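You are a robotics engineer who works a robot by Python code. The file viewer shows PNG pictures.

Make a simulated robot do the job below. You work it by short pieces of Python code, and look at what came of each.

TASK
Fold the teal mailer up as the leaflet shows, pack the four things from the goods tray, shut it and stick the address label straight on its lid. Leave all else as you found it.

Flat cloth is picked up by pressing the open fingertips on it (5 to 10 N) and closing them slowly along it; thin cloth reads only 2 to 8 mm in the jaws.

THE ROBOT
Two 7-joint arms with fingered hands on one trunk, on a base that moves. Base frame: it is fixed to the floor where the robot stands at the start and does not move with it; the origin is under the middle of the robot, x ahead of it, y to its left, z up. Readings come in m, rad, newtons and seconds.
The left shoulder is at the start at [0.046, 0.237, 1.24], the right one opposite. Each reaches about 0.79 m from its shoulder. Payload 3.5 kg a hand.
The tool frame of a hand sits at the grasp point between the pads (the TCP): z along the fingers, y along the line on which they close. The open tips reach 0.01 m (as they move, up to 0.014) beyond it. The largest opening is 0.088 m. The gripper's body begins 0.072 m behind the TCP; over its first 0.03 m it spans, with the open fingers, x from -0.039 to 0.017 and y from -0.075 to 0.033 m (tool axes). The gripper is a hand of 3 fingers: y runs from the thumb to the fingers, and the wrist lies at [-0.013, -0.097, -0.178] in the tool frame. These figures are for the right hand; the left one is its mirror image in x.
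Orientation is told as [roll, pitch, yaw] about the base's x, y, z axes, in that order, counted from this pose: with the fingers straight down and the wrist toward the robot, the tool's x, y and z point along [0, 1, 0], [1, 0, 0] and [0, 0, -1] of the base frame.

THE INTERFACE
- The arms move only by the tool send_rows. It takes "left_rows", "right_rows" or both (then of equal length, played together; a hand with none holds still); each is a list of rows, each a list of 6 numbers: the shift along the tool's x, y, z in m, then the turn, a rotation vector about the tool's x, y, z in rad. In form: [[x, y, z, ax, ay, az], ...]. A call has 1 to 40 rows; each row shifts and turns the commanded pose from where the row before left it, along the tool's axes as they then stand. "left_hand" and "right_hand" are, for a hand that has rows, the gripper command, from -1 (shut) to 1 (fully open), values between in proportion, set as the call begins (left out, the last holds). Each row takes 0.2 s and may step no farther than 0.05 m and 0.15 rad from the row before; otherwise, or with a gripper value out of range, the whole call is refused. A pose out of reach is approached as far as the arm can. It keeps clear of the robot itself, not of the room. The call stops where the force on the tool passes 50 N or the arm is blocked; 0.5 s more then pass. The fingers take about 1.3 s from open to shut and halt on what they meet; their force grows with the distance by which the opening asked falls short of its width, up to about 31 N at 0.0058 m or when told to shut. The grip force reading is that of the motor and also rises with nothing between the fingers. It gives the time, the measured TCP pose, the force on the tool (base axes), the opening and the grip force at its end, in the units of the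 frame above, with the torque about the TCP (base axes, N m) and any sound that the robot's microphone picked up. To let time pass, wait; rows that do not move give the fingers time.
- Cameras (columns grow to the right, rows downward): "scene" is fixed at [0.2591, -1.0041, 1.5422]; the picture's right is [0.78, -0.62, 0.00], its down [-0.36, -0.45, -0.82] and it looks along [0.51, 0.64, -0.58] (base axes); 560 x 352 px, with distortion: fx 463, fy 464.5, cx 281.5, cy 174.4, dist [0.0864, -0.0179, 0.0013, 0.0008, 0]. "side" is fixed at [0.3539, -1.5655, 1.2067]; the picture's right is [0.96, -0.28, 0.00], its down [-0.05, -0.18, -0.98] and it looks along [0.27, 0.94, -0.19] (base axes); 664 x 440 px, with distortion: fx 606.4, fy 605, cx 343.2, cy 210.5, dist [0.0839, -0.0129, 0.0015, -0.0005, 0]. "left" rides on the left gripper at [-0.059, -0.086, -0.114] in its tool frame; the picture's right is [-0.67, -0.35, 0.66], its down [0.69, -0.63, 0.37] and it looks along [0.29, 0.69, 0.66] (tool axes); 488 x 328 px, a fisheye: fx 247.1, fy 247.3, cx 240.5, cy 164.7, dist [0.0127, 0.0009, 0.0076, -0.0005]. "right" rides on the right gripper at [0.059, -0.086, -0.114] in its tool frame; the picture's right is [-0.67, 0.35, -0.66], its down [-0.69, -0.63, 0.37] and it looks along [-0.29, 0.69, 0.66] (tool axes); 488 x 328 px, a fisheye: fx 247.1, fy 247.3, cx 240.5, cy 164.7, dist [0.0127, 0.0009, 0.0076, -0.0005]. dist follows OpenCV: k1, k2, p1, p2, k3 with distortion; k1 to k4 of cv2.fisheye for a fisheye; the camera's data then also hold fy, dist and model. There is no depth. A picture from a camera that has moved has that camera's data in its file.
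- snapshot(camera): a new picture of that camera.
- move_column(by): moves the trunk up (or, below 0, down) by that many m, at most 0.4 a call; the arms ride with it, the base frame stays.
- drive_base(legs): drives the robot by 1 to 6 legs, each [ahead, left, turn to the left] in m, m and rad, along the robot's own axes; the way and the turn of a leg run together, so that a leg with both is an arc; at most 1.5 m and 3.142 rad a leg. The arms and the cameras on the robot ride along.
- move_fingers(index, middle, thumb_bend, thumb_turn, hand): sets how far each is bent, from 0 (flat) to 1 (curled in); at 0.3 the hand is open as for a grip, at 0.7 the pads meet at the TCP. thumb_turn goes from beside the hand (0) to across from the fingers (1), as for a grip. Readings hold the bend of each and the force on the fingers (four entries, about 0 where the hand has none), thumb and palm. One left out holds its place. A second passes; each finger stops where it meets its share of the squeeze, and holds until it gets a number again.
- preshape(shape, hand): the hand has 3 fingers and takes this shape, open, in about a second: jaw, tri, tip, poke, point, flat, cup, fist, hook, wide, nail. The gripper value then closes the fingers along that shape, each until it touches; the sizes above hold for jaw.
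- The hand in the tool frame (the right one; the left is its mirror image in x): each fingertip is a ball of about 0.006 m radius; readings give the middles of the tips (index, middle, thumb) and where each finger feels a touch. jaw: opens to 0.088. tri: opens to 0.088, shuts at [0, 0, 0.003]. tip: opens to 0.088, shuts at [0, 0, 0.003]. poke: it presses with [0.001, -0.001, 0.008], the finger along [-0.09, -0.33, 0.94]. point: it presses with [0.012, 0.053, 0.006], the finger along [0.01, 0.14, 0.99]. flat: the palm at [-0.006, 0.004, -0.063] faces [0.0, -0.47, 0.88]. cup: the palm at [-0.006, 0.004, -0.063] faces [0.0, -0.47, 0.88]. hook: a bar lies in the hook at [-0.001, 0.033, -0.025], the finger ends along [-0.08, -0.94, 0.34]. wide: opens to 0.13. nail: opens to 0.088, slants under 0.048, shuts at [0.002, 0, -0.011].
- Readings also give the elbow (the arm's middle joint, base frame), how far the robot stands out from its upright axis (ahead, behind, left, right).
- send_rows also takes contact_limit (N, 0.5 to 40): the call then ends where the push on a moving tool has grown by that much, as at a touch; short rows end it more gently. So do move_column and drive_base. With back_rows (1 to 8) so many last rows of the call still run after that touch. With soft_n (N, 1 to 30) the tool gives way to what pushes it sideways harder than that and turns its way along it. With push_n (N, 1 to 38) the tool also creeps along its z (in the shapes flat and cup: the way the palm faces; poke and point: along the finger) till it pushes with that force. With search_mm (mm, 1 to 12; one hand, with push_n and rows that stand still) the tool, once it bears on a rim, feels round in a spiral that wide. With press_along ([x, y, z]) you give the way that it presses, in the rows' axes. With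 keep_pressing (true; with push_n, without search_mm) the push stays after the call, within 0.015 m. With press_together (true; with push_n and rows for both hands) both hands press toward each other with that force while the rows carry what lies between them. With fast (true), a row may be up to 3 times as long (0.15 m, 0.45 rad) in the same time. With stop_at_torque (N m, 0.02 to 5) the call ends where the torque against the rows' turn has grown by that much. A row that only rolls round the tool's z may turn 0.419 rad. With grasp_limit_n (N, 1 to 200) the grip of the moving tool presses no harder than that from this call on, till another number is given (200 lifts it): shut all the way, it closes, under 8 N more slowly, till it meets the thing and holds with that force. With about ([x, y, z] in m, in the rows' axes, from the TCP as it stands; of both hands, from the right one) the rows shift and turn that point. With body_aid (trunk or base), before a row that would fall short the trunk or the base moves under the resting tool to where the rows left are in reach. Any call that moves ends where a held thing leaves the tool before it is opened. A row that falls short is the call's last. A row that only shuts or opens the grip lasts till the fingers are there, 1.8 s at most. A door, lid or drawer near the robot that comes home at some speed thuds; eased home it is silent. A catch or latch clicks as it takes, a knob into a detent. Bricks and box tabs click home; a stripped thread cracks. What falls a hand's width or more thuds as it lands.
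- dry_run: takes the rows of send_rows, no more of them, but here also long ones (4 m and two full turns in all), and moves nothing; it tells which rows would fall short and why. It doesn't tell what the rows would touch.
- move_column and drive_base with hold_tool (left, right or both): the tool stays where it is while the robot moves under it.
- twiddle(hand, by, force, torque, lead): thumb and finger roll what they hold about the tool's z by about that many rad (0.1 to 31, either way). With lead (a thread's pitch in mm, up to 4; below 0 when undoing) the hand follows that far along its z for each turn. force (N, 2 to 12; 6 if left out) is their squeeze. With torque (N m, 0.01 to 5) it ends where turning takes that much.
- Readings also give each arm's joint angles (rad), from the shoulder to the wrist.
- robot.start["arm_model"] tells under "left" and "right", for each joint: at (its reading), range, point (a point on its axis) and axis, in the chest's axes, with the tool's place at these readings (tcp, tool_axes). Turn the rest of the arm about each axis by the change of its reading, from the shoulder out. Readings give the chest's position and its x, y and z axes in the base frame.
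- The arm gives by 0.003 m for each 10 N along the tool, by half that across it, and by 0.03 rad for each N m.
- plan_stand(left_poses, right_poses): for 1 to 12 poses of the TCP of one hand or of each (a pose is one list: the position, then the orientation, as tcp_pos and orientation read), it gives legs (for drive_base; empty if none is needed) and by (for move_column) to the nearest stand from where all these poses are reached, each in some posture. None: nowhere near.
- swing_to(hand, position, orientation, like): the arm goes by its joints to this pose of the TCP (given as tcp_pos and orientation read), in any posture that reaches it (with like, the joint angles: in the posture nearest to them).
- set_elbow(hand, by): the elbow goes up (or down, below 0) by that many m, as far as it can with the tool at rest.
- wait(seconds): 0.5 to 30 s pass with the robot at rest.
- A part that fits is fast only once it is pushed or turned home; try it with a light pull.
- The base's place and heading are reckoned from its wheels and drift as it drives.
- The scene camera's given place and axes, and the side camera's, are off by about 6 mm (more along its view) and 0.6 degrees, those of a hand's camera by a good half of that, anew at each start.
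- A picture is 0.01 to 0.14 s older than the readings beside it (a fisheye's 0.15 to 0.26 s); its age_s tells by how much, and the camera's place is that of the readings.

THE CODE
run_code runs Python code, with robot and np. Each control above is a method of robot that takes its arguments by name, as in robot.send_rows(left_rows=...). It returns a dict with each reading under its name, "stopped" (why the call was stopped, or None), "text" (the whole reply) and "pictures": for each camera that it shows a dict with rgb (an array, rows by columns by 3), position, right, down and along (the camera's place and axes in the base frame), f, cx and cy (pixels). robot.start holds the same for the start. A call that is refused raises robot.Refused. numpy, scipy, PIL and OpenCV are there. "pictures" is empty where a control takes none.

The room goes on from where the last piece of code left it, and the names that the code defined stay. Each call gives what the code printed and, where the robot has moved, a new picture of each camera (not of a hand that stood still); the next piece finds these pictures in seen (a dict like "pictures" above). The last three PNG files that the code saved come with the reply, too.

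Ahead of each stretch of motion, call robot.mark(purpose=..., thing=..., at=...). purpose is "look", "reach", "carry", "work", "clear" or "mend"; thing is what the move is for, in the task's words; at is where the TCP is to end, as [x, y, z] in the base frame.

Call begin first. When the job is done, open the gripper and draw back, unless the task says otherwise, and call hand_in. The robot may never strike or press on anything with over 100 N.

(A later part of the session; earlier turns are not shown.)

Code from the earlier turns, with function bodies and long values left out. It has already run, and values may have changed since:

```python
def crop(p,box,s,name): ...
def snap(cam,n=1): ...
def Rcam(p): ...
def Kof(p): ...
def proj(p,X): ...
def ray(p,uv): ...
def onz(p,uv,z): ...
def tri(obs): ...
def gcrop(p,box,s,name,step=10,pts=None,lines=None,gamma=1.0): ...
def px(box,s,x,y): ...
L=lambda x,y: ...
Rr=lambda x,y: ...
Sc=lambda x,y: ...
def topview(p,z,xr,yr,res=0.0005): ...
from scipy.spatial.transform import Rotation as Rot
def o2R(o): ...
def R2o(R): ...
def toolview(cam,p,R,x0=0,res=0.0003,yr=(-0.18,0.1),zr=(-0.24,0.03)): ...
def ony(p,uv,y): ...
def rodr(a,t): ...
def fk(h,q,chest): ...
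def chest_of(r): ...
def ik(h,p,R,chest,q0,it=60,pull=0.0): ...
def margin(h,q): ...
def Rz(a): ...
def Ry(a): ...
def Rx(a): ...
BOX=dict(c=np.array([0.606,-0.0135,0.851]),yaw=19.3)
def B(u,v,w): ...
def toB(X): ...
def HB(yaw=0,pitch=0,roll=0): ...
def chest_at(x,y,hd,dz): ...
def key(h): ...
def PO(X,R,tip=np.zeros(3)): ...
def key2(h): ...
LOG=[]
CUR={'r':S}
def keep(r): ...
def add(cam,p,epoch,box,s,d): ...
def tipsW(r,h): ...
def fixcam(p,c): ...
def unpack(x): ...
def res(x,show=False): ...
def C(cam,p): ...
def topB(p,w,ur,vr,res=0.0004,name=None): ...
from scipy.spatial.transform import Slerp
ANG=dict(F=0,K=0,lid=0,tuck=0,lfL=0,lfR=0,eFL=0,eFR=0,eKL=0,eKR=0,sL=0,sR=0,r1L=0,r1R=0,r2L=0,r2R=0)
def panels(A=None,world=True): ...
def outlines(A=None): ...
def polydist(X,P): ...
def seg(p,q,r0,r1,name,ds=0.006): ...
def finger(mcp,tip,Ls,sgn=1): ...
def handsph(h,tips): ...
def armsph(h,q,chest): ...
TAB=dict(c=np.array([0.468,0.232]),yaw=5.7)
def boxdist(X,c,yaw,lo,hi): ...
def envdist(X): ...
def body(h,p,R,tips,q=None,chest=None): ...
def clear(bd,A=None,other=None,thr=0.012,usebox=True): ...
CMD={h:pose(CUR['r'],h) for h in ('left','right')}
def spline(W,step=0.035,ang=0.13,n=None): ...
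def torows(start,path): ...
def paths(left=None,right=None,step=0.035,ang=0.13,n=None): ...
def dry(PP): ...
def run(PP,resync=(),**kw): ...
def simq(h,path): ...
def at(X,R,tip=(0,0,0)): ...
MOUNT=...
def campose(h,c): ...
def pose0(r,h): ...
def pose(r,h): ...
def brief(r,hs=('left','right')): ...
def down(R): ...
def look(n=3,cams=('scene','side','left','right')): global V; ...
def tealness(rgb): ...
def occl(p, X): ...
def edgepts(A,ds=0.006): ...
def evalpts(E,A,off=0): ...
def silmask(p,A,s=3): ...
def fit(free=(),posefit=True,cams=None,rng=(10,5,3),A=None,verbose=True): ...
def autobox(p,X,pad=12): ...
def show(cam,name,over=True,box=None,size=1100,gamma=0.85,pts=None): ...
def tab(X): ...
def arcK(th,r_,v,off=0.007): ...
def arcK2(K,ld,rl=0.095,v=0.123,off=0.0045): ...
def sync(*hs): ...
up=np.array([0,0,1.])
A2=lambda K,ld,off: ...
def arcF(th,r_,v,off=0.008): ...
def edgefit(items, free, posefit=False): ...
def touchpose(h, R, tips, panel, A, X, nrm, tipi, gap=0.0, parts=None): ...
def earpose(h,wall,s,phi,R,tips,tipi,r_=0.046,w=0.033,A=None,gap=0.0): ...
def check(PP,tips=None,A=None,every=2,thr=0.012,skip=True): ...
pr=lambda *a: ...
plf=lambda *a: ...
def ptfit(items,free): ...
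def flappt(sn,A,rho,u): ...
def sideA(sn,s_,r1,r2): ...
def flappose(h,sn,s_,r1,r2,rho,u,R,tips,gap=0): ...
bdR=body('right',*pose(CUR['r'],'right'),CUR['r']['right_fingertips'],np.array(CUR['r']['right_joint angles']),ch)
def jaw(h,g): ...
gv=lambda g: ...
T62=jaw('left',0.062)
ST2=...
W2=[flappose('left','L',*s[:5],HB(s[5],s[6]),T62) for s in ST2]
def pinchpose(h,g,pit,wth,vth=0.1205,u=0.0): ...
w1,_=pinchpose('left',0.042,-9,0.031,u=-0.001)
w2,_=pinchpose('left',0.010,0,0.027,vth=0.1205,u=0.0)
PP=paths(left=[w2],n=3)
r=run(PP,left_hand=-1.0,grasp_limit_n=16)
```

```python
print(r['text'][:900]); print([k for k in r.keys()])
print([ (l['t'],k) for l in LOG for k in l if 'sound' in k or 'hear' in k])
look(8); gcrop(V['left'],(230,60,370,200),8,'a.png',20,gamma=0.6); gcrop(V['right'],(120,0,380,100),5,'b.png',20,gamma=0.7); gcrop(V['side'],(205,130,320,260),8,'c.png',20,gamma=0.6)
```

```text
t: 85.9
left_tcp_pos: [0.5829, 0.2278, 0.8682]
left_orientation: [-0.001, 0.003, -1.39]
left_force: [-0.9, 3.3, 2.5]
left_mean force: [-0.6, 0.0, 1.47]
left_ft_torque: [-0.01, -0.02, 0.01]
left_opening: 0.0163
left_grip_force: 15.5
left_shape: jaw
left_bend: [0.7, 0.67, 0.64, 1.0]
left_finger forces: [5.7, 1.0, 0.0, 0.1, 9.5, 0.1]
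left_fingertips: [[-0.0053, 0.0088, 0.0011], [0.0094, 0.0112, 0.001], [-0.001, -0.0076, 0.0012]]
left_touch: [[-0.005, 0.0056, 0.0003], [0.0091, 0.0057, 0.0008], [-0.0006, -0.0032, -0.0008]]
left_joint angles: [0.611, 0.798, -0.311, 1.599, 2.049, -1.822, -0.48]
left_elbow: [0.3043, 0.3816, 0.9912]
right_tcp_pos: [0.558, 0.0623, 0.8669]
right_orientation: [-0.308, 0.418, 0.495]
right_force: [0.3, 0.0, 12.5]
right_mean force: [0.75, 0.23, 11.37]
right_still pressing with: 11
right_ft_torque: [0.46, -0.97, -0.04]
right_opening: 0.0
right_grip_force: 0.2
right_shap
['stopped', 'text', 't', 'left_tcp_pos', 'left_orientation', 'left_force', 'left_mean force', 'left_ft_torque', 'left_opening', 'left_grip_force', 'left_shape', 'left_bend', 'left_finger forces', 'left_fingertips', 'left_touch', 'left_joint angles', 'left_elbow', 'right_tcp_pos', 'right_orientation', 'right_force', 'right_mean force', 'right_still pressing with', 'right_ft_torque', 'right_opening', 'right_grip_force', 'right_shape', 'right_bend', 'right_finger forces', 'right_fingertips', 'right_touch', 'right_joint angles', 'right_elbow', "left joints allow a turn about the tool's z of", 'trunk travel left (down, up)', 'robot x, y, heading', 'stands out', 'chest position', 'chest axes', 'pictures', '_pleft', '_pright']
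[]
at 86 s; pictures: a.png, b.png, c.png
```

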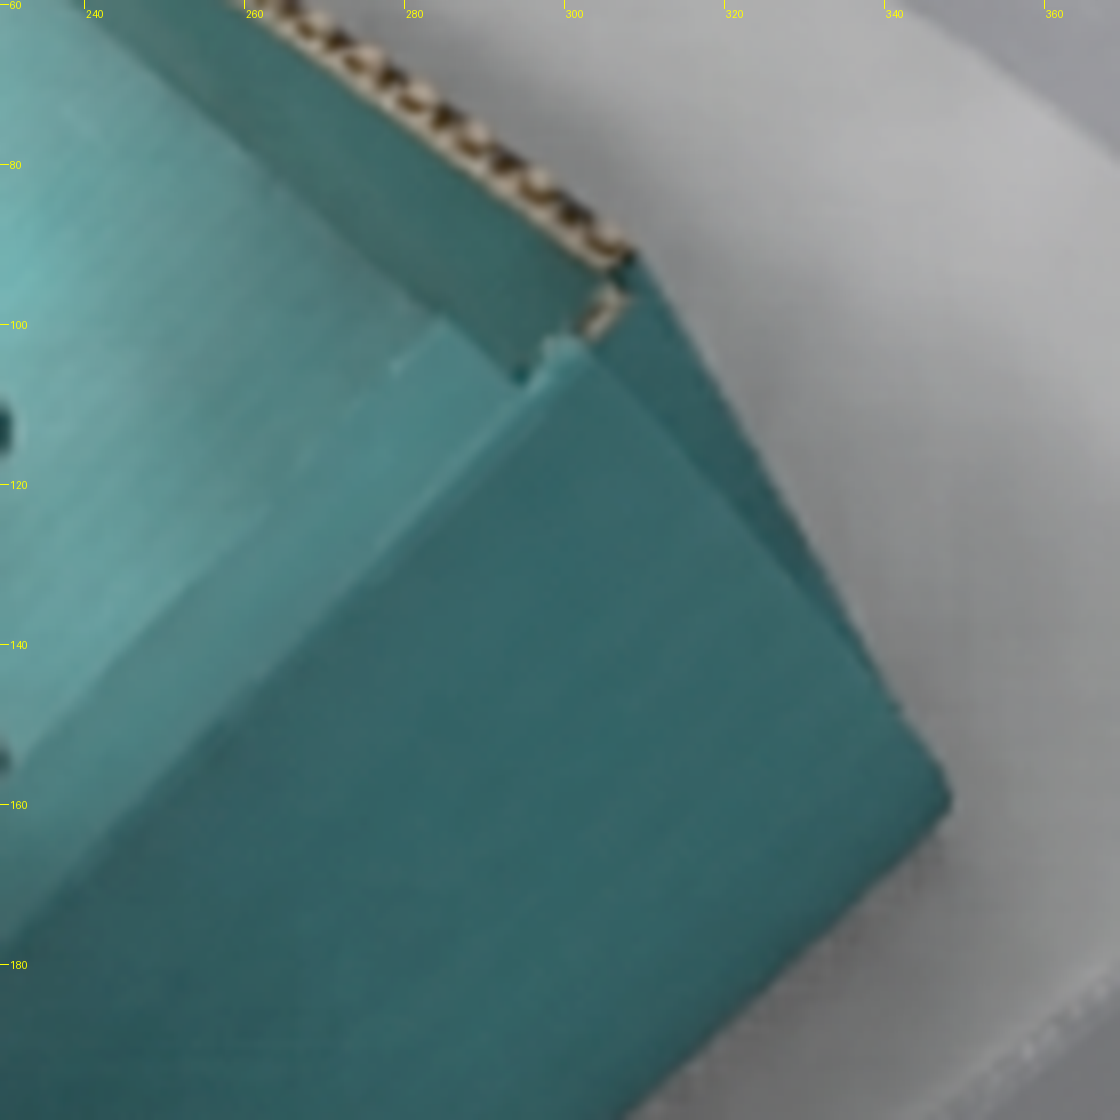

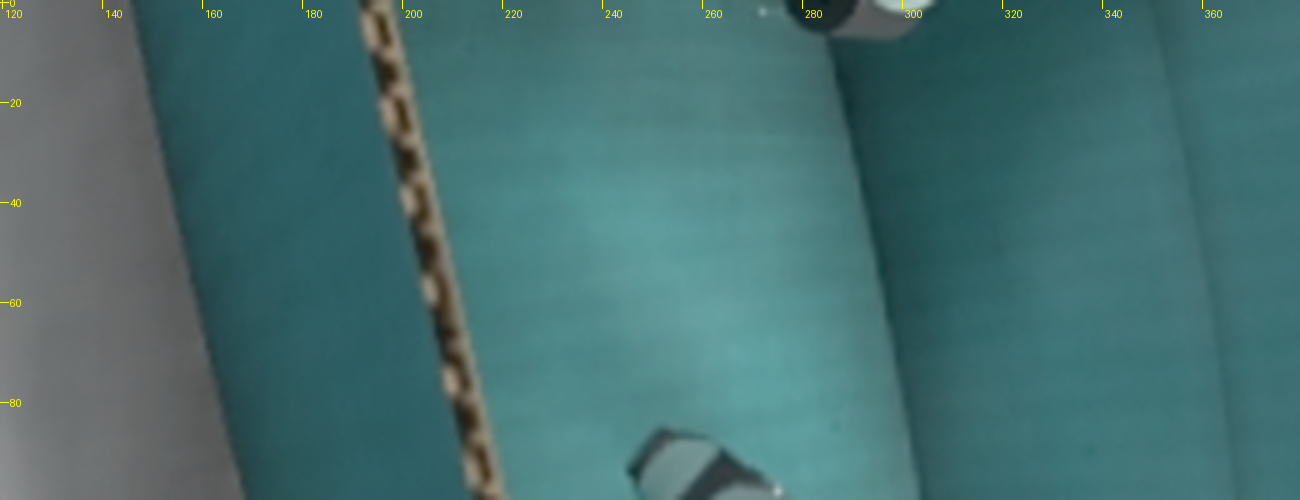

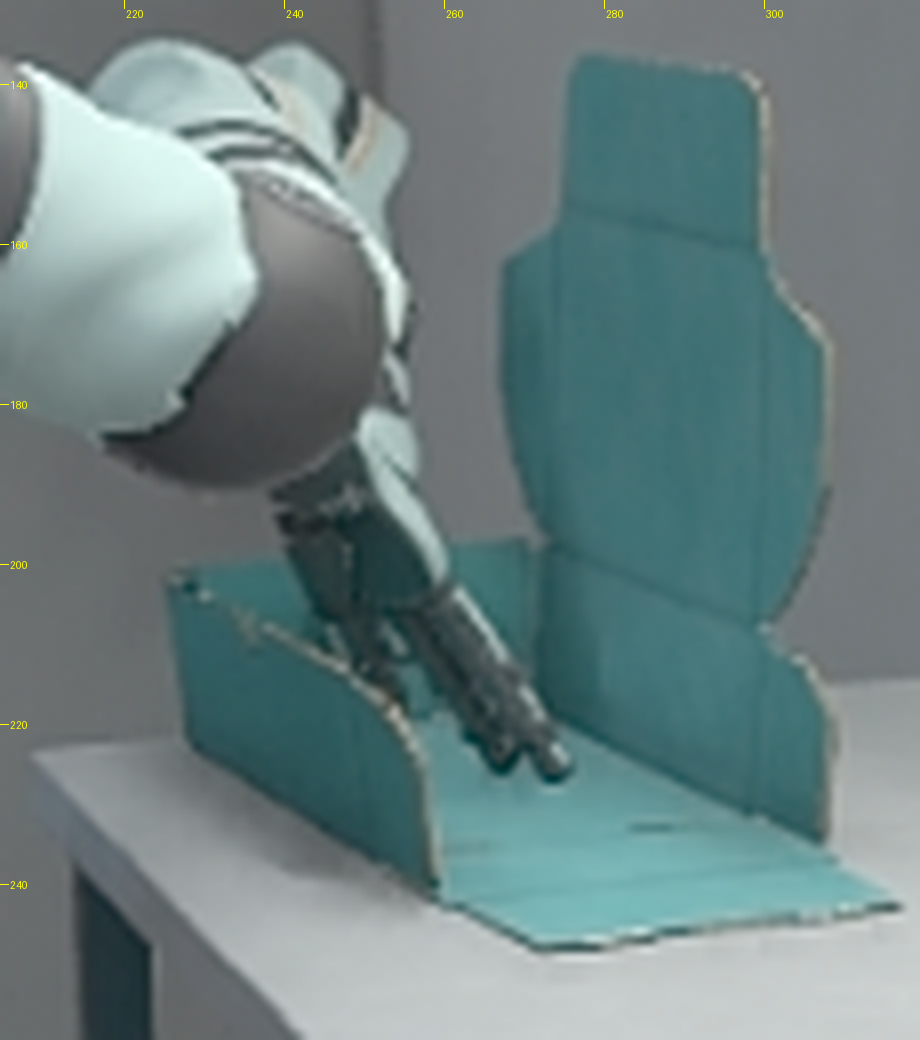

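```python
robot.mark(purpose='work',thing='teal mailer left inner flap',at=list(CMD['left'][0]))
r=run({'left':[CMD['left']]*4},left_hand=-1.0,grasp_limit_n=200); print(r['left_mean force'],r['left_grip_force'],r['left_fingertips'])
print([k for k in r if not k.startswith(('left_','right_'))])
```

```text
t 87.4 stopped: None
  left box [ -3.7 106.2  28.5] err [-2.3 -0.4 -0.5] 0.1 Fbox [-2.9  3.2  2.6] open 0.0097 ff [15.2, 7.6, 0.1, 0.0, 25.6, 0.1] q [0.613, 0.798, -0.311, 1.599, 2.053, -1.824, -0.478] elb [0.3043, 0.3816, 0.9912]
    tips box [[-8.0, 98.8, 27.1], [6.5, 97.3, 26.2], [-3.4, 112.4, 27.9]] bend [0.7, 0.69, 0.66, 1.0]
  > left_touch: [[-0.0039, 0.005, 0.0016], [0.0098, 0.0043, 0.0025], [-0.0005, -0.0035, 0.001]]
  > right_touch: [-, [-0.006, 0.0952, -0.0145], -]
[-1.68, 2.36, 2.58] 31.3 [[-0.0043, 0.0074, 0.0014], [0.0102, 0.0089, 0.0023], [0.0003, -0.0062, 0.0006]]
['stopped', 'text', 't', "left joints allow a turn about the tool's z of", 'trunk travel left (down, up)', 'robot x, y, heading', 'stands out', 'chest position', 'chest axes', 'pictures', '_pleft']
at 87 s; pictures: scene, left, side
```

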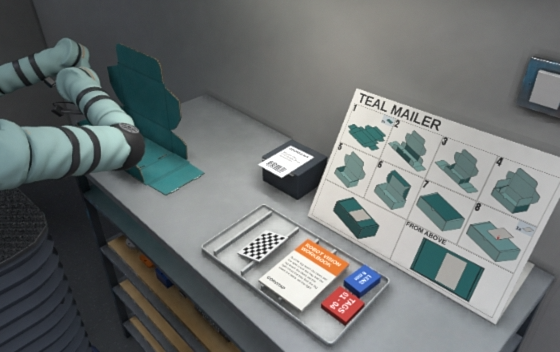

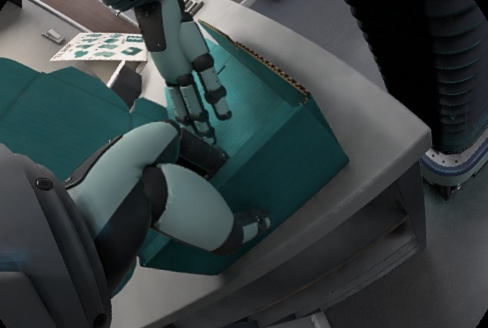

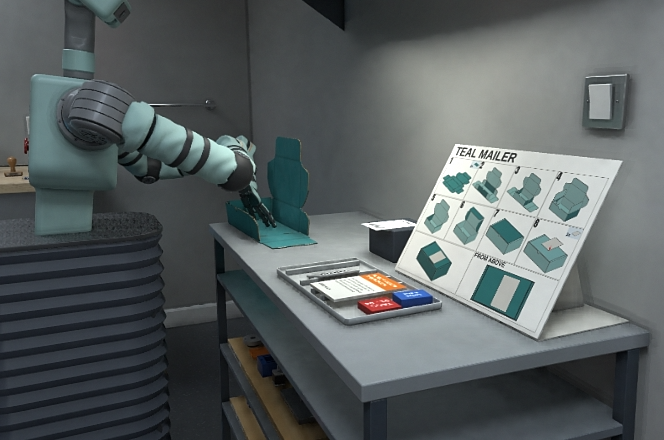

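```python
look(8); fit(free=('K',),rng=(4,3))
for c in ('right','side','scene'):
    print(c,[proj(V[c],B(u,v,0.002)).round(1).tolist() for u in (0.021,0.049) for v in (0.095,0.103,0.109)])
gcrop(V['right'],(220,0,340,40),10,'b.png',10,gamma=0.7); gcrop(V['side'],(225,190,285,235),18,'c.png',10,gamma=0.6,pts=[B(u,0.103,0.002) for u in (-.049,-.021,.021,.049)])
gcrop(V['left'],(120,60,370,300),4.5,'a.png',20,gamma=0.6,lines=[np.r_[v,v[:1]] for k,v in panels().items() if k in('sL','r1L','F')])
```

```text
fit [0.6061 0.1178 0.8407] 10.17 {'K': (np.float64(83.6), np.float64(0.1))} n [('scene', 189), ('side', 331), ('left', 145), ('right', 116)] rms 0.55
right [[[249.1, -4.5]], [[247.0, -12.9]], [[245.5, -19.0]], [[272.0, -2.0]], [[270.0, -9.9]], [[268.6, -15.6]]]
side [[[257.8, 220.2]], [[256.9, 219.8]], [[256.3, 219.4]], [[266.7, 219.4]], [[265.8, 218.9]], [[265.1, 218.6]]]
scene [[[114.4, 132.7]], [[112.8, 131.7]], [[111.6, 131.0]], [[123.0, 129.1]], [[121.4, 128.2]], [[120.2, 127.5]]]
at 87 s; pictures: b.png, c.png, a.png
```

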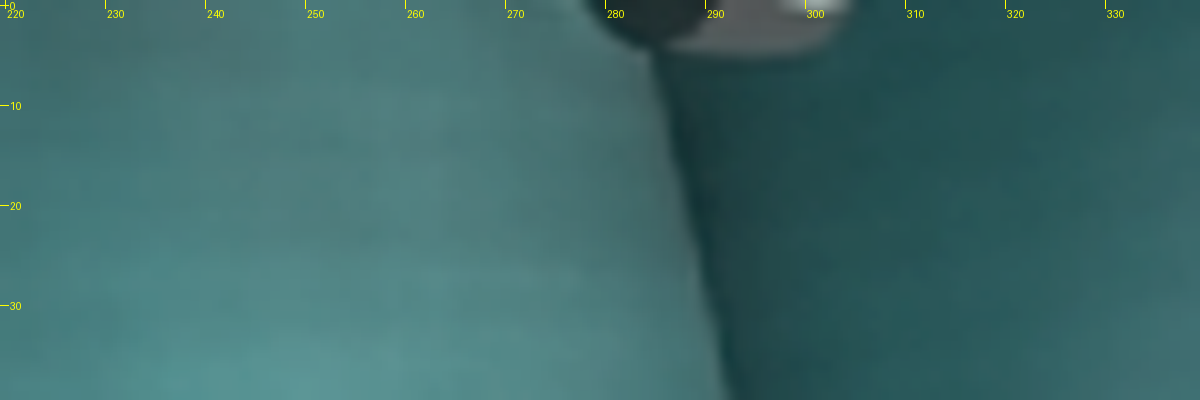

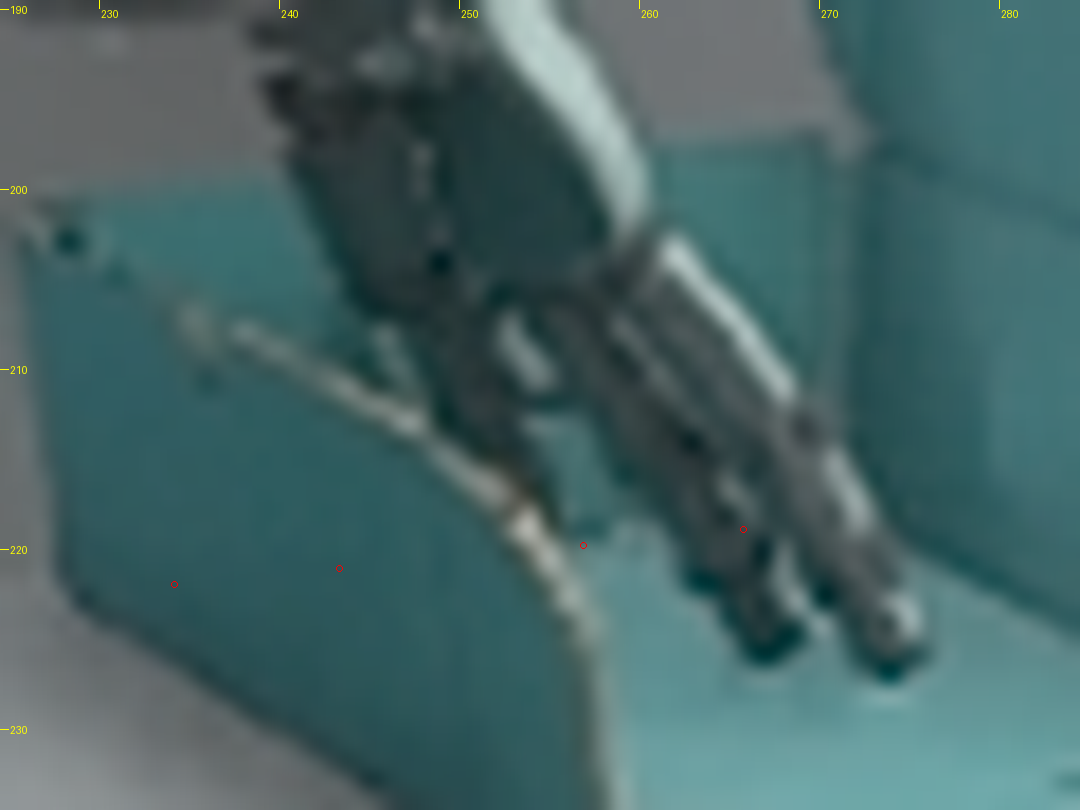

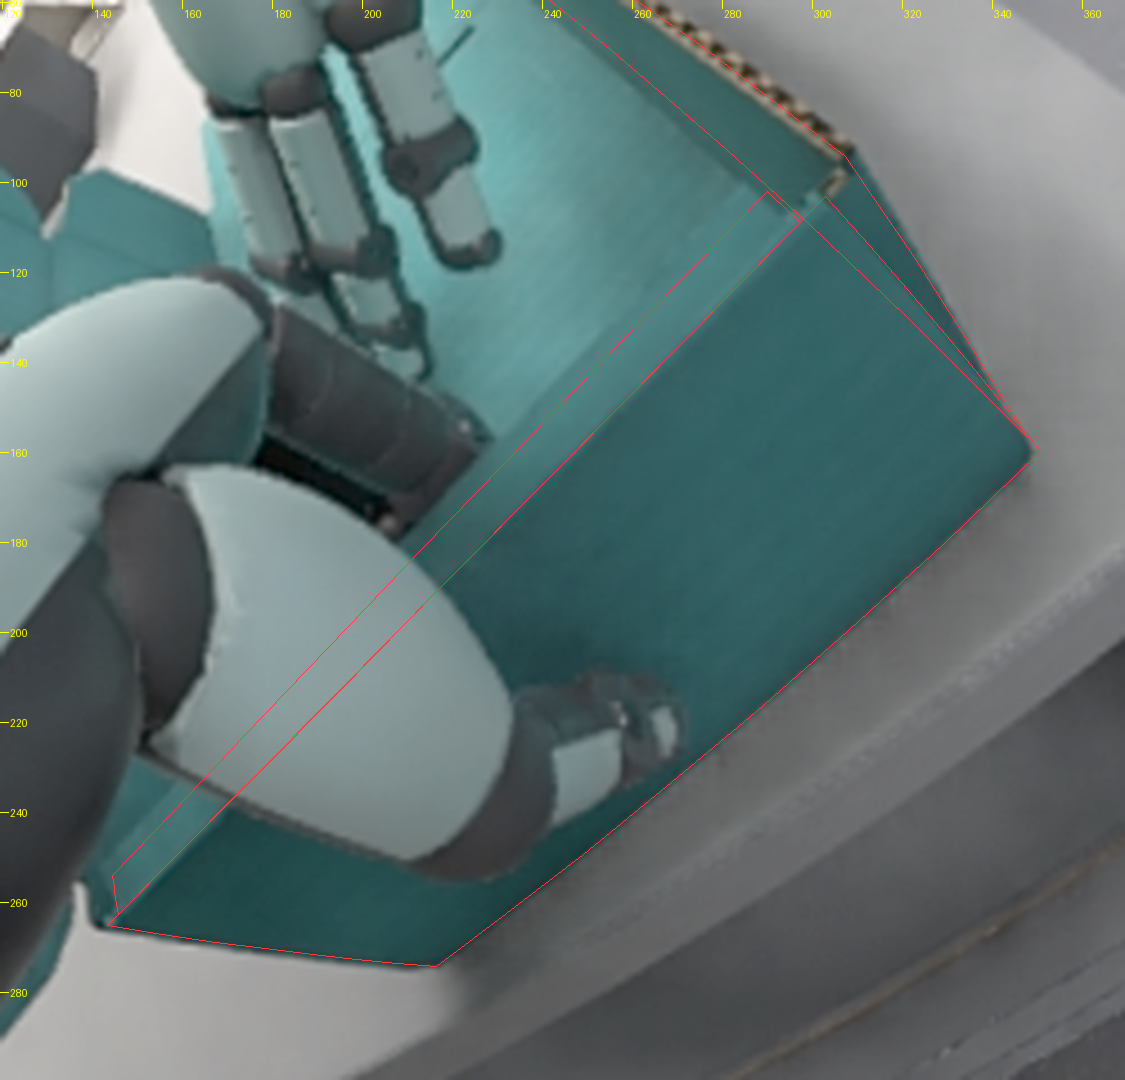

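```python
r=run({'left':[CMD['left']]*2},left_hand=gv(0.02)); print(r['left_mean force'],r['left_grip_force'],r['left_fingertips'])
look(6); gcrop(V['right'],(220,0,340,40),10,'b.png',10,gamma=0.7)
gcrop(V['left'],(120,60,370,300),4.5,'a.png',20,gamma=0.6,lines=[np.r_[v,v[:1]] for k,v in panels().items() if k in('sL','r1L','F')])
```

```text
t 89.3 stopped: None
  left box [ -2.6 108.6  27.4] err [-1.6 -0.8 -1.6] 0.1 Fbox [1.2 0.1 0.1] open 0.0199 ff [0.0, 0.0, 0.1, 0.0, 0.0, 0.0] q [0.611, 0.798, -0.311, 1.602, 2.051, -1.82, -0.478] elb [0.3043, 0.3816, 0.9912]
    tips box [[-7.4, 92.5, 24.6], [7.3, 93.6, 23.7], [-2.4, 125.2, 24.9]] bend [0.61, 0.62, 0.6, 1.0]
  > right_touch: [-, [-0.0057, 0.0941, -0.0156], -]
[-1.06, 0.74, 0.88] 0.1 [[-0.0048, 0.0161, 0.0027], [0.0099, 0.015, 0.0036], [0.0002, -0.0166, 0.0025]]
at 89 s; pictures: scene, left, side, b.png, a.png
```

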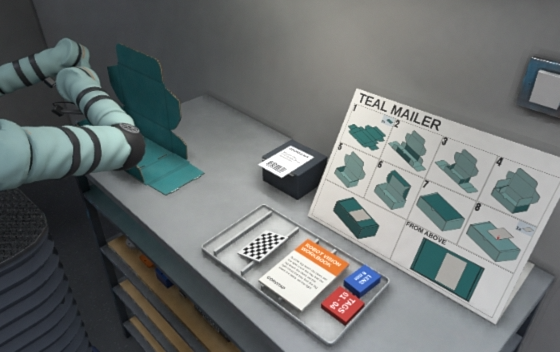

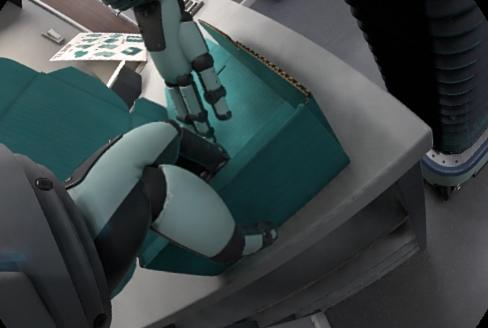

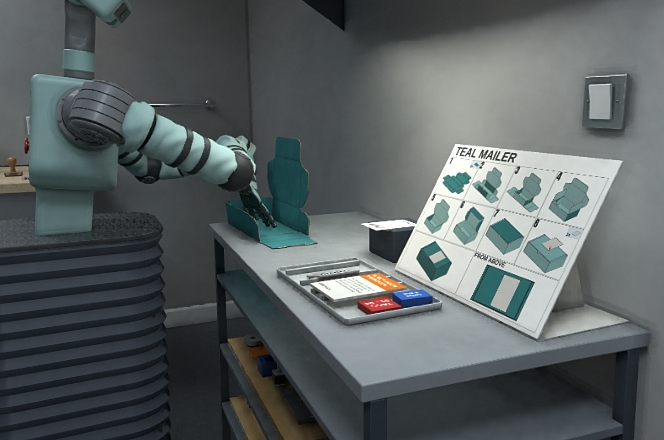

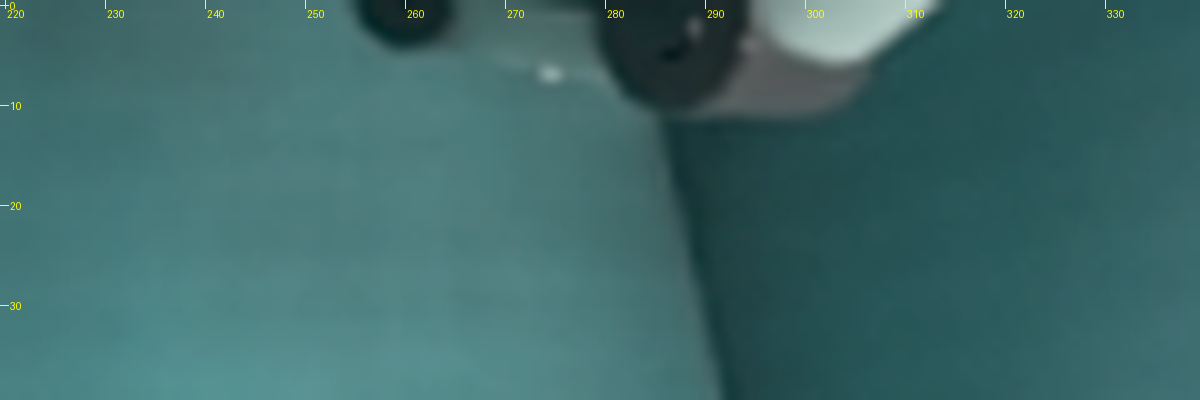

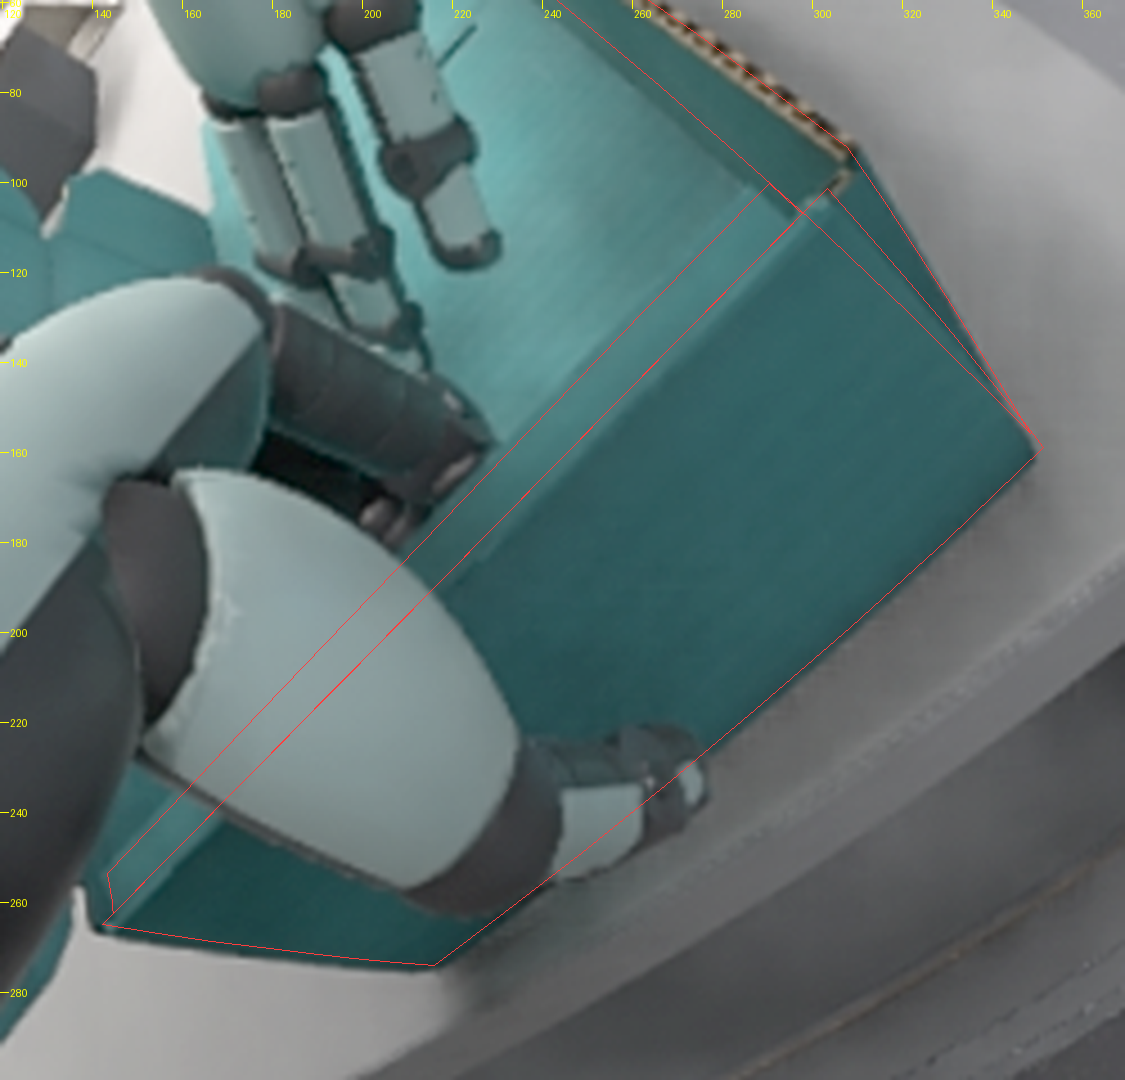

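```python
ANG.update(F=86,K=84,eFL=90,eKL=90); sync('left','right'); r=CUR['r']
def fkpose(h,r=None):
    r=r or CUR['r']; return fk(h,r[h+'_joint angles'],chest_of(r))[:2]
# how the three pose sources compare
for h in ('left','right'):
    D=np.array([np.r_[(np.array(l[h+'_tcp_pos'])-fkpose(h,l)[0])@fkpose(h,l)[1],np.array(l[h+'_tcp_pos'])-fkpose(h,l)[0]] for l in LOG]); print(h,(D.mean(0)*1000).round(1),(D.std(0)*1000).round(1))
pR,RR=CMD['right']; TRn=np.array(r['right_fingertips'])
Wl=[(B(0.0,0.108,0.06),HB(-88,0)),(B(-0.008,0.10,0.092),HB(-72,0)),(B(-0.05,0.05,0.10),HB(-30,-2)),(B(-0.069,0.022,0.085),HB(-5,-4)),(B(-0.069,0.02,0.04),HB(0,-4))]
Wr=[(pR+up*0.04+Rz(BOX['yaw'])@np.array([0,-0.015,0]),RR),at(B(0.0,-0.09,0.11),HB(24,15,-10),TRn[1]),at(B(-0.06,-0.22,0.14),HB(32,0,0),TRn[1]),at(B(-0.10,-0.27,0.13),HB(36,-8,0),TRn[1])]
PP=paths(left=Wl,right=Wr,step=0.03,ang=0.13); check(PP,tips={'left':jaw('left',0.04)},every=1,thr=0.015); dry(PP)
```

```text
left [ 1.8  1.5  2.6  2.6  0.6 -2.9] [1.2 1.7 0.9 0.9 0.8 0.9]
right [-0.5  2.6  1.9  2.2  0.5 -2.4] [1.1 1.  0.9 1.  1.  0.9]
0 left m0.77 e0.000 
0 right m0.52 e0.000 
1 left m0.80 e0.000 
1 right m0.60 e0.000 
2 left m0.71 e0.000 
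2 right m0.70 e0.000 
3 left m0.62 e0.000 
3 right m0.68 e0.000 
4 left m0.53 e0.000 
4 right m0.54 e0.000 
5 left m0.44 e0.000 
5 right m0.41 e0.000 
6 left m0.35 e0.000 
6 right m0.30 e0.000 
7 left m0.28 e0.000 
7 right m0.19 e0.000 
8 left m0.21 e0.000 
8 right m0.10 e0.000 
9 left m0.16 e0.000 
9 right m0.02 e0.000 
10 left m0.12 e0.000 
10 right m0.00 e0.007 
11 left m0.11 e0.000 
11 right m0.00 e0.018 
12 left m0.13 e0.000 
12 right m0.00 e0.029 
13 left m0.19 e0.000 
13 right m0.00 e0.034 
right hand would fall short: row 12, 13, 14 (row 12: joint 4 at its end (1 is at the shoulder); short by 0.023 m and 0.052 rad; the last pose is in reach with the trunk moved by 0.05 m; with body_aid the robot looks for a place from which the rows are in reach)
left fingertips at the last pose, as now bent (base frame): [[0.551, 0.125, 0.878], [0.547, 0.14, 0.878], [0.519, 0.124, 0.877]]
right fingertips at the last pose, as now bent (base frame): [[0.539, -0.159, 0.975], [0.559, -0.166, 0.97], [0.497, -0.168, 0.989]]
at 89 s; pictures: scene, side
```

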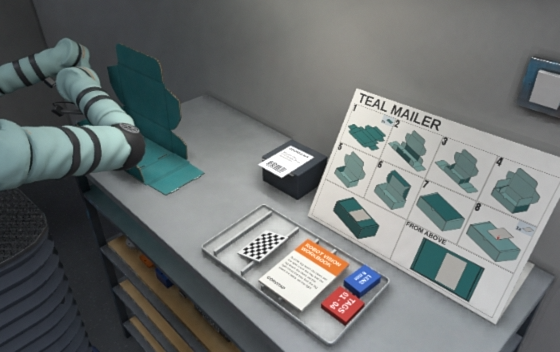

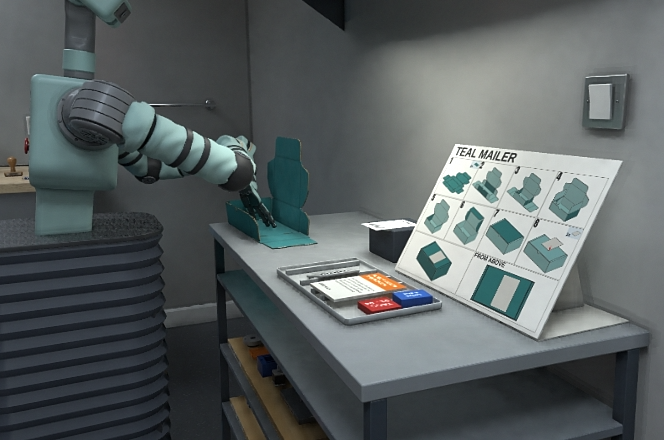

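```python
FKO=np.array([0.0024,0.00055,-0.00265])
for h in ('left','right'):
    D=np.array([Rot.from_matrix(o2R(l[h+'_orientation'])@fkpose(h,l)[1].T).as_rotvec() for l in LOG]); print(h,D.mean(0).round(4),D.std(0).round(4))
def chest_dz(dz,r=None):
    c,R=chest_of(r or CUR['r']); f=R[:,0].copy(); f[2]=0; f/=np.linalg.norm(f); return c+np.array([0,0,dz])-f*dz*0.25,rodr(R[:,1],-dz*0.93)@R
def rightkeys():
    T=jaw('right',0.088); tm=T[1]; K={}
    K['eF0']=at(B(-0.088,-0.152,0.035),HB(66,-10),tm); K['eF1']=at(B(-0.016,-0.089,0.033),HB(90,-10),tm)
    K['eK0']=at(B(0.104,-0.18,0.035),HB(82,-5),tm); K['eK1']=at(B(0.028,-0.094,0.034),HB(72,-6),tm)
    K['u0']=at(B(-0.085,-0.235,-0.03),HB(45,-55),tm); K['u1']=at(B(-0.045,-0.225,-0.03),HB(45,-55),tm)
    K['s32']=at(B(-0.03,-0.212,0.066),HB(55,-45),tm); K['s75']=at(B(-0.004,-0.134,0.117),HB(76,-39),tm); K['h']=at(B(0.007,-0.06,0.075),HB(90,-27),tm); K['p']=(B(0,-0.108,0.028),HB(90,0))
    return K
save=(BOX['c'].copy(),BOX['yaw'])
for cy,gam,d0 in [(-0.22,-20,0.10),(-0.16,-20,0.10),(-0.16,-14,0.082)]:
    BOX['c']=np.r_[TAB['c'],save[0][2]]+Rz(5.7)@np.array([d0,cy,0]); BOX['yaw']=5.7+gam
    for dz in (0,0.06,0.12):
        ch=chest_dz(dz); out=[]
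        for k,w_ in rightkeys().items():
            q,e=ik('right',*w_,ch,[0.5,0.6,-0.2,1.8,1.6,-1.6,0.3],pull=0.1); out.append('%s:%s'%(k,'%.2f/%.2f'%(margin('right',q),q[3]) if e<1e-3 else 'X%.3f'%e))
        q,e=ik('left',B(-0.069,0.02,0.04),HB(0,-4),ch,[0.5,0.6,-0.2,1.8,1.6,-1.6,0.3],pull=0.1)
        print(cy,gam,dz,' '.join(out),'| L %.2f/%.2f'%(margin('left',q),q[3]))
BOX['c'],BOX['yaw']=save
```

```text
left [-0.0003  0.003  -0.0002] [0.0014 0.0013 0.0015]
right [-0.0005  0.0023  0.0005] [0.0013 0.0014 0.0013]
-0.22 -20 0 eF0:X0.030 eF1:0.33/2.18 eK0:0.56/1.95 eK1:0.31/2.21 u0:0.57/1.95 u1:0.59/1.93 s32:0.12/2.39 s75:0.15/2.37 h:0.42/2.09 p:0.49/2.03 | L 0.21/2.30
-0.22 -20 0.06 eF0:0.10/2.41 eF1:0.52/1.99 eK0:0.74/1.77 eK1:0.49/2.02 u0:0.83/1.66 u1:0.88/1.63 s32:0.37/2.15 s75:0.35/2.16 h:0.63/1.89 p:0.67/1.85 | L 0.39/2.12
-0.22 -20 0.12 eF0:0.33/2.18 eF1:0.75/1.76 eK0:0.88/1.55 eK1:0.71/1.80 u0:0.93/1.30 u1:0.94/1.26 s32:0.62/1.88 s75:0.59/1.92 h:0.67/1.65 p:0.72/1.62 | L 0.60/1.91
-0.16 -20 0 eF0:X0.003 eF1:0.38/2.13 eK0:0.53/1.98 eK1:0.37/2.14 u0:0.59/1.92 u1:0.61/1.91 s32:0.12/2.39 s75:0.15/2.37 h:0.46/2.05 p:0.57/1.95 | L 0.16/2.35
-0.16 -20 0.06 eF0:0.16/2.35 eF1:0.57/1.94 eK0:0.72/1.80 eK1:0.55/1.96 u0:0.79/1.63 u1:0.86/1.61 s32:0.36/2.15 s75:0.36/2.16 h:0.65/1.85 p:0.71/1.77 | L 0.34/2.17
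-0.16 -20 0.12 eF0:0.39/2.13 eF1:0.66/1.71 eK0:0.80/1.57 eK1:0.65/1.74 u0:0.79/1.28 u1:0.79/1.24 s32:0.62/1.90 s75:0.59/1.92 h:0.60/1.61 p:0.62/1.54 | L 0.56/1.96
-0.16 -14 0 eF0:X0.083 eF1:0.40/2.12 eK0:0.61/1.90 eK1:0.38/2.13 u0:0.57/1.94 u1:0.60/1.92 s32:0.14/2.37 s75:0.19/2.32 h:0.49/2.02 p:0.57/1.94 | L 0.09/2.43
-0.16 -14 0.06 eF0:0.15/2.37 eF1:0.59/1.92 eK0:0.79/1.72 eK1:0.56/1.95 u0:0.87/1.65 u1:0.90/1.61 s32:0.38/2.13 s75:0.40/2.12 h:0.67/1.82 p:0.72/1.76 | L 0.27/2.24
-0.16 -14 0.12 eF0:0.37/2.14 eF1:0.68/1.69 eK0:0.80/1.49 eK1:0.66/1.73 u0:0.92/1.29 u1:0.91/1.24 s32:0.65/1.86 s75:0.63/1.88 h:0.61/1.58 p:0.63/1.54 | L 0.48/2.03
at 89 s; pictures: none, as the robot has not moved
```

```python
RB=Rot.from_rotvec([-0.0004,0.0026,0.0]).as_matrix()
def pose(r,h):
    p,R=fkpose(h,r); return p+FKO,RB@R
def sync(*hs):
    for h in hs: CMD[h]=pose(CUR['r'],h)
def look(n=3,cams=('scene','side','left','right')):
    global V
    V={}
    for c in cams:
        p=snap(c,n)
        if c in MOUNT:
            t,R=pose(CUR['r'],c); p2=dict(p); p2['position']=t+R@MOUNT[c][0]; p2['right'],p2['down'],p2['along']=MOUNT[c][1]@R.T
            if np.linalg.norm(p2['position']-p['position'])<0.0045: p=p2
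        V[c]=C(c,p)
    return V
robot.mark(purpose='clear',thing='teal mailer',at=list(CMD['left'][0]+up*0.10))
r=keep(robot.move_column(by=0.10)); sync('left','right'); brief(r); print(r['chest position'],r['chest axes'])
look(5); fit(free=('K','F'),rng=(5,3)); show('right','a.png',over=False); show('left','b.png',over=False)
```

```text
t 91.1 stopped: None
  left box [ -1.1 110.1 126. ] err [0. 0. 0.] 0.0 Fbox [ 0.7  0.7 -0.4] open 0.0196 ff [0.0, 0.0, 0.1, 0.0, 0.0, 0.1] q [0.7, 0.897, -0.602, 1.471, 2.119, -1.581, -0.642] elb [0.2994, 0.3928, 1.144]
    tips box [[-5.9, 93.7, 122.1], [9.1, 94.0, 123.1], [-0.9, 126.7, 123.6]] bend [0.61, 0.62, 0.61, 1.0]
  right box [-57.6 -47.3 121.4] err [0. 0. 0.] 0.0 Fbox [-0.7  0.7  0.5] open 0.0 ff [0.0, 0.1, 0.0, 0.0, 0.0, 0.1] q [1.3, 0.061, -1.246, 1.232, 1.56, -2.0, 1.524] elb [0.4861, -0.1939, 1.1853]
    tips box [[13.4, -6.9, 100.4], [27.1, -22.4, 98.5], [-20.2, 11.7, 125.0]] bend [0.0, 0.0, 0.7, 0.0]
[0.1344, -0.0777, 1.2735] [[0.9894, 0.1412, -0.0348], [-0.1414, 0.99, -0.0016], [0.0342, 0.0065, 0.9994]]
fit [0.6062 0.1196 0.8407] 10.2 {'K': (np.float64(84.2), np.float64(0.1)), 'F': (np.float64(88.1), np.float64(0.3))} n [('scene', 304), ('side', 362), ('left', 156), ('right', 155)] rms 0.53
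a.png right (92, 0, 488, 322) 2.778
b.png left (0, 34, 406, 328) 2.709
at 91 s; pictures: scene, right, left, side, a.png, b.png
```

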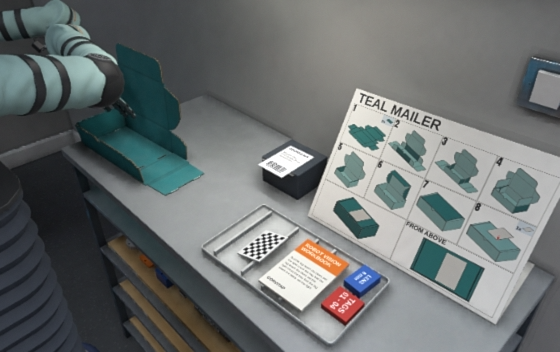

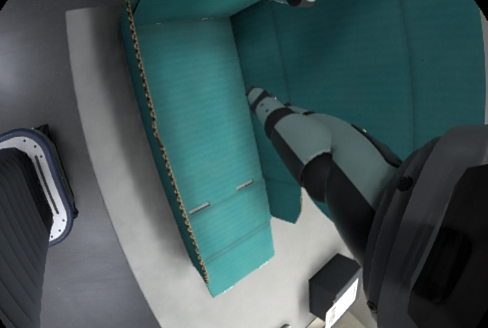

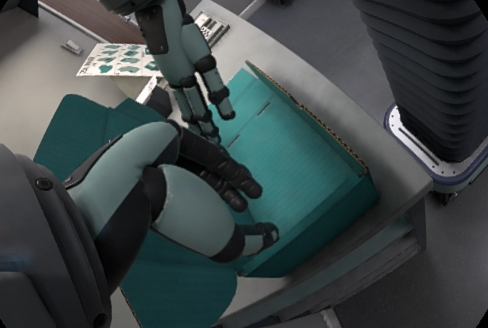

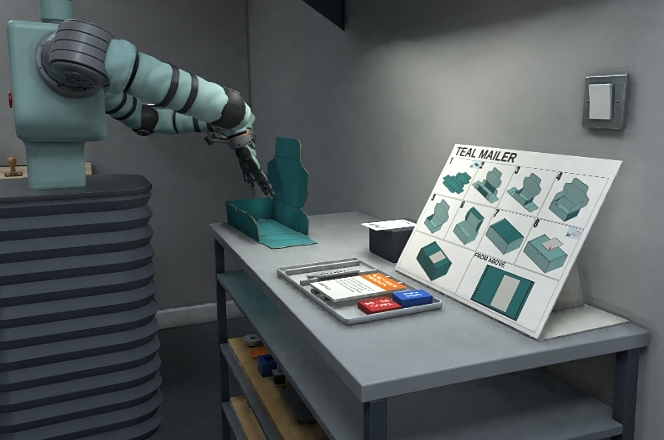

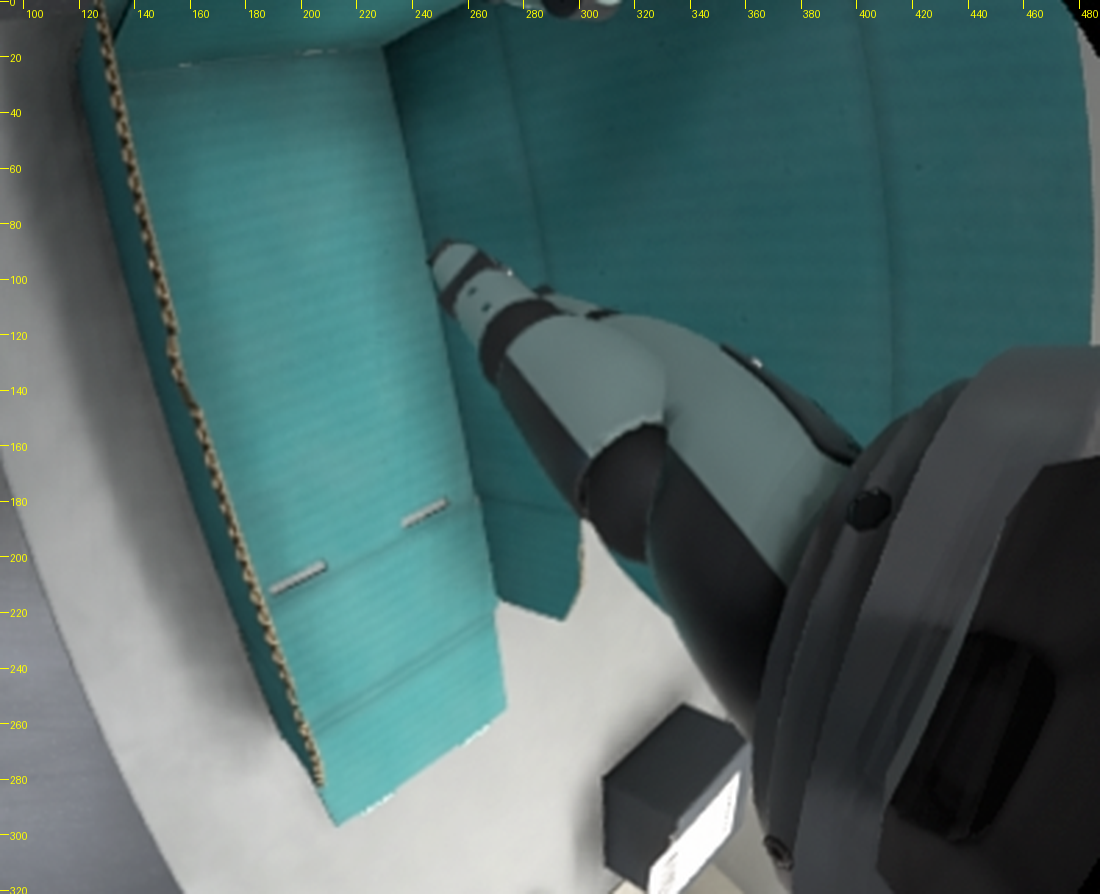

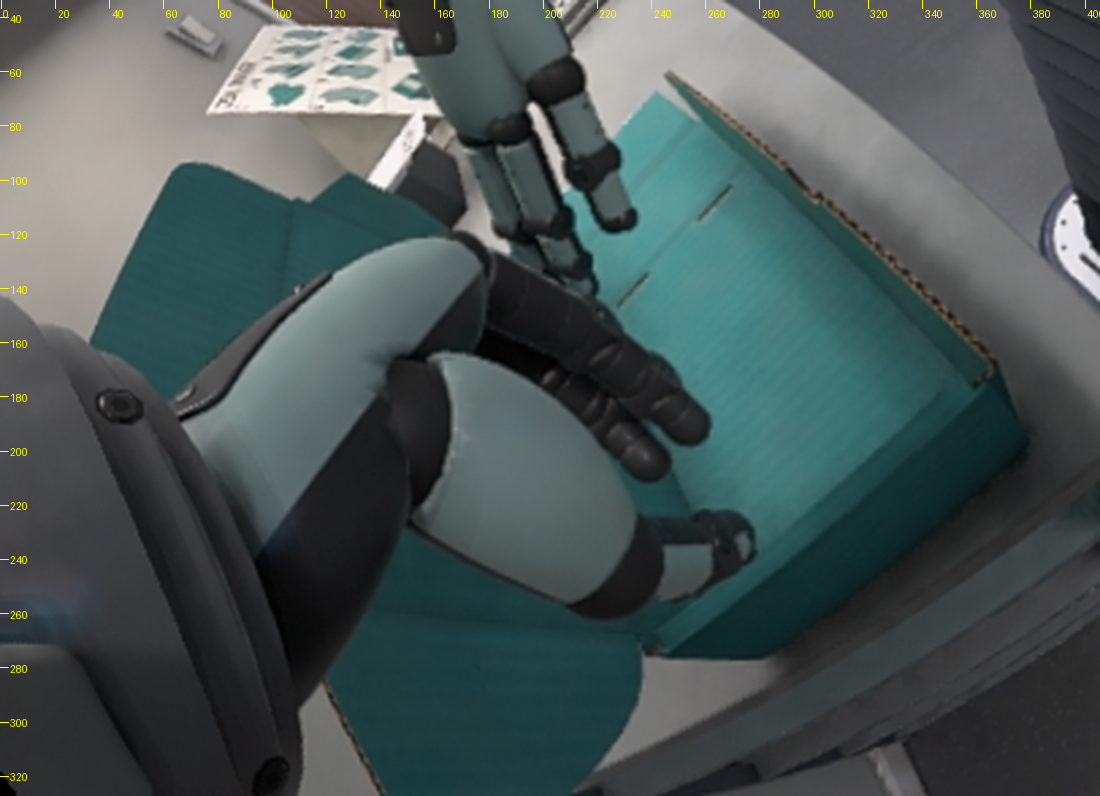

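```python
class frame:
    def __init__(s,c,yaw): s.c,s.y=np.array(c,float),yaw
    def __enter__(s): s.o=(BOX['c'].copy(),BOX['yaw']); BOX['c'],BOX['yaw']=s.c.copy(),s.y
    def __exit__(s,*a): BOX['c'],BOX['yaw']=s.o
NB=frame(np.r_[TAB['c'],BOX['c'][2]]+Rz(5.7)@np.array([0.10,-0.19,0]),5.7-20)
T88={h:jaw(h,0.088) for h in ('left','right')}
with NB: park=at(B(-0.10,-0.165,0.105),HB(62,-8),T88['right'][1])
pR,RR=CMD['right']
Wl=[(B(-0.03,0.075,0.118),HB(-50,-1)),(B(-0.066,0.026,0.09),HB(-8,-3)),(B(-0.0685,0.02,0.068),HB(0,-3)),(B(-0.0685,0.02,0.04),HB(0,-3))]
Wr=[((pR+park[0])/2+np.array([0.01,-0.05,0.02]),Slerp([0,1],Rot.from_matrix([RR,park[1]]))(0.5).as_matrix()),park]
PP=paths(left=Wl,right=Wr,step=0.03,ang=0.13)
nr=spline([CMD['right']]+Wr,n=9); PP['right']=nr+[nr[-1]]*(len(PP['left'])-9)
check(PP,tips={'left':jaw('left',0.035)},every=2,thr=0.012); t=robot.dry_run(**{h+'_rows':torows(CMD[h],PP[h]) for h in PP})['text']; print(t)
```

```text
0 left m0.83 e0.000 
0 right m0.62 e0.000 
2 left m0.81 e0.000 
2 right m0.65 e0.000 
4 left m0.66 e0.000 
4 right m0.35 e0.000 
6 left m0.53 e0.000 
6 right m0.11 e0.000 
8 left m0.42 e0.000 
8 right m0.00 e0.000 
10 left m0.38 e0.000 
10 right m0.00 e0.000 
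12 left m0.43 e0.000 
12 right m0.00 e0.000 
13 left m0.50 e0.000 
13 right m0.00 e0.000 
every row is in reach
left fingertips at the last pose, as now bent (base frame): [[0.55, 0.125, 0.879], [0.547, 0.14, 0.88], [0.518, 0.125, 0.879]]
right fingertips at the last pose, as now bent (base frame): [[0.453, -0.05, 0.975], [0.473, -0.057, 0.971], [0.411, -0.061, 0.988]]
at 91 s; pictures: scene, side
```

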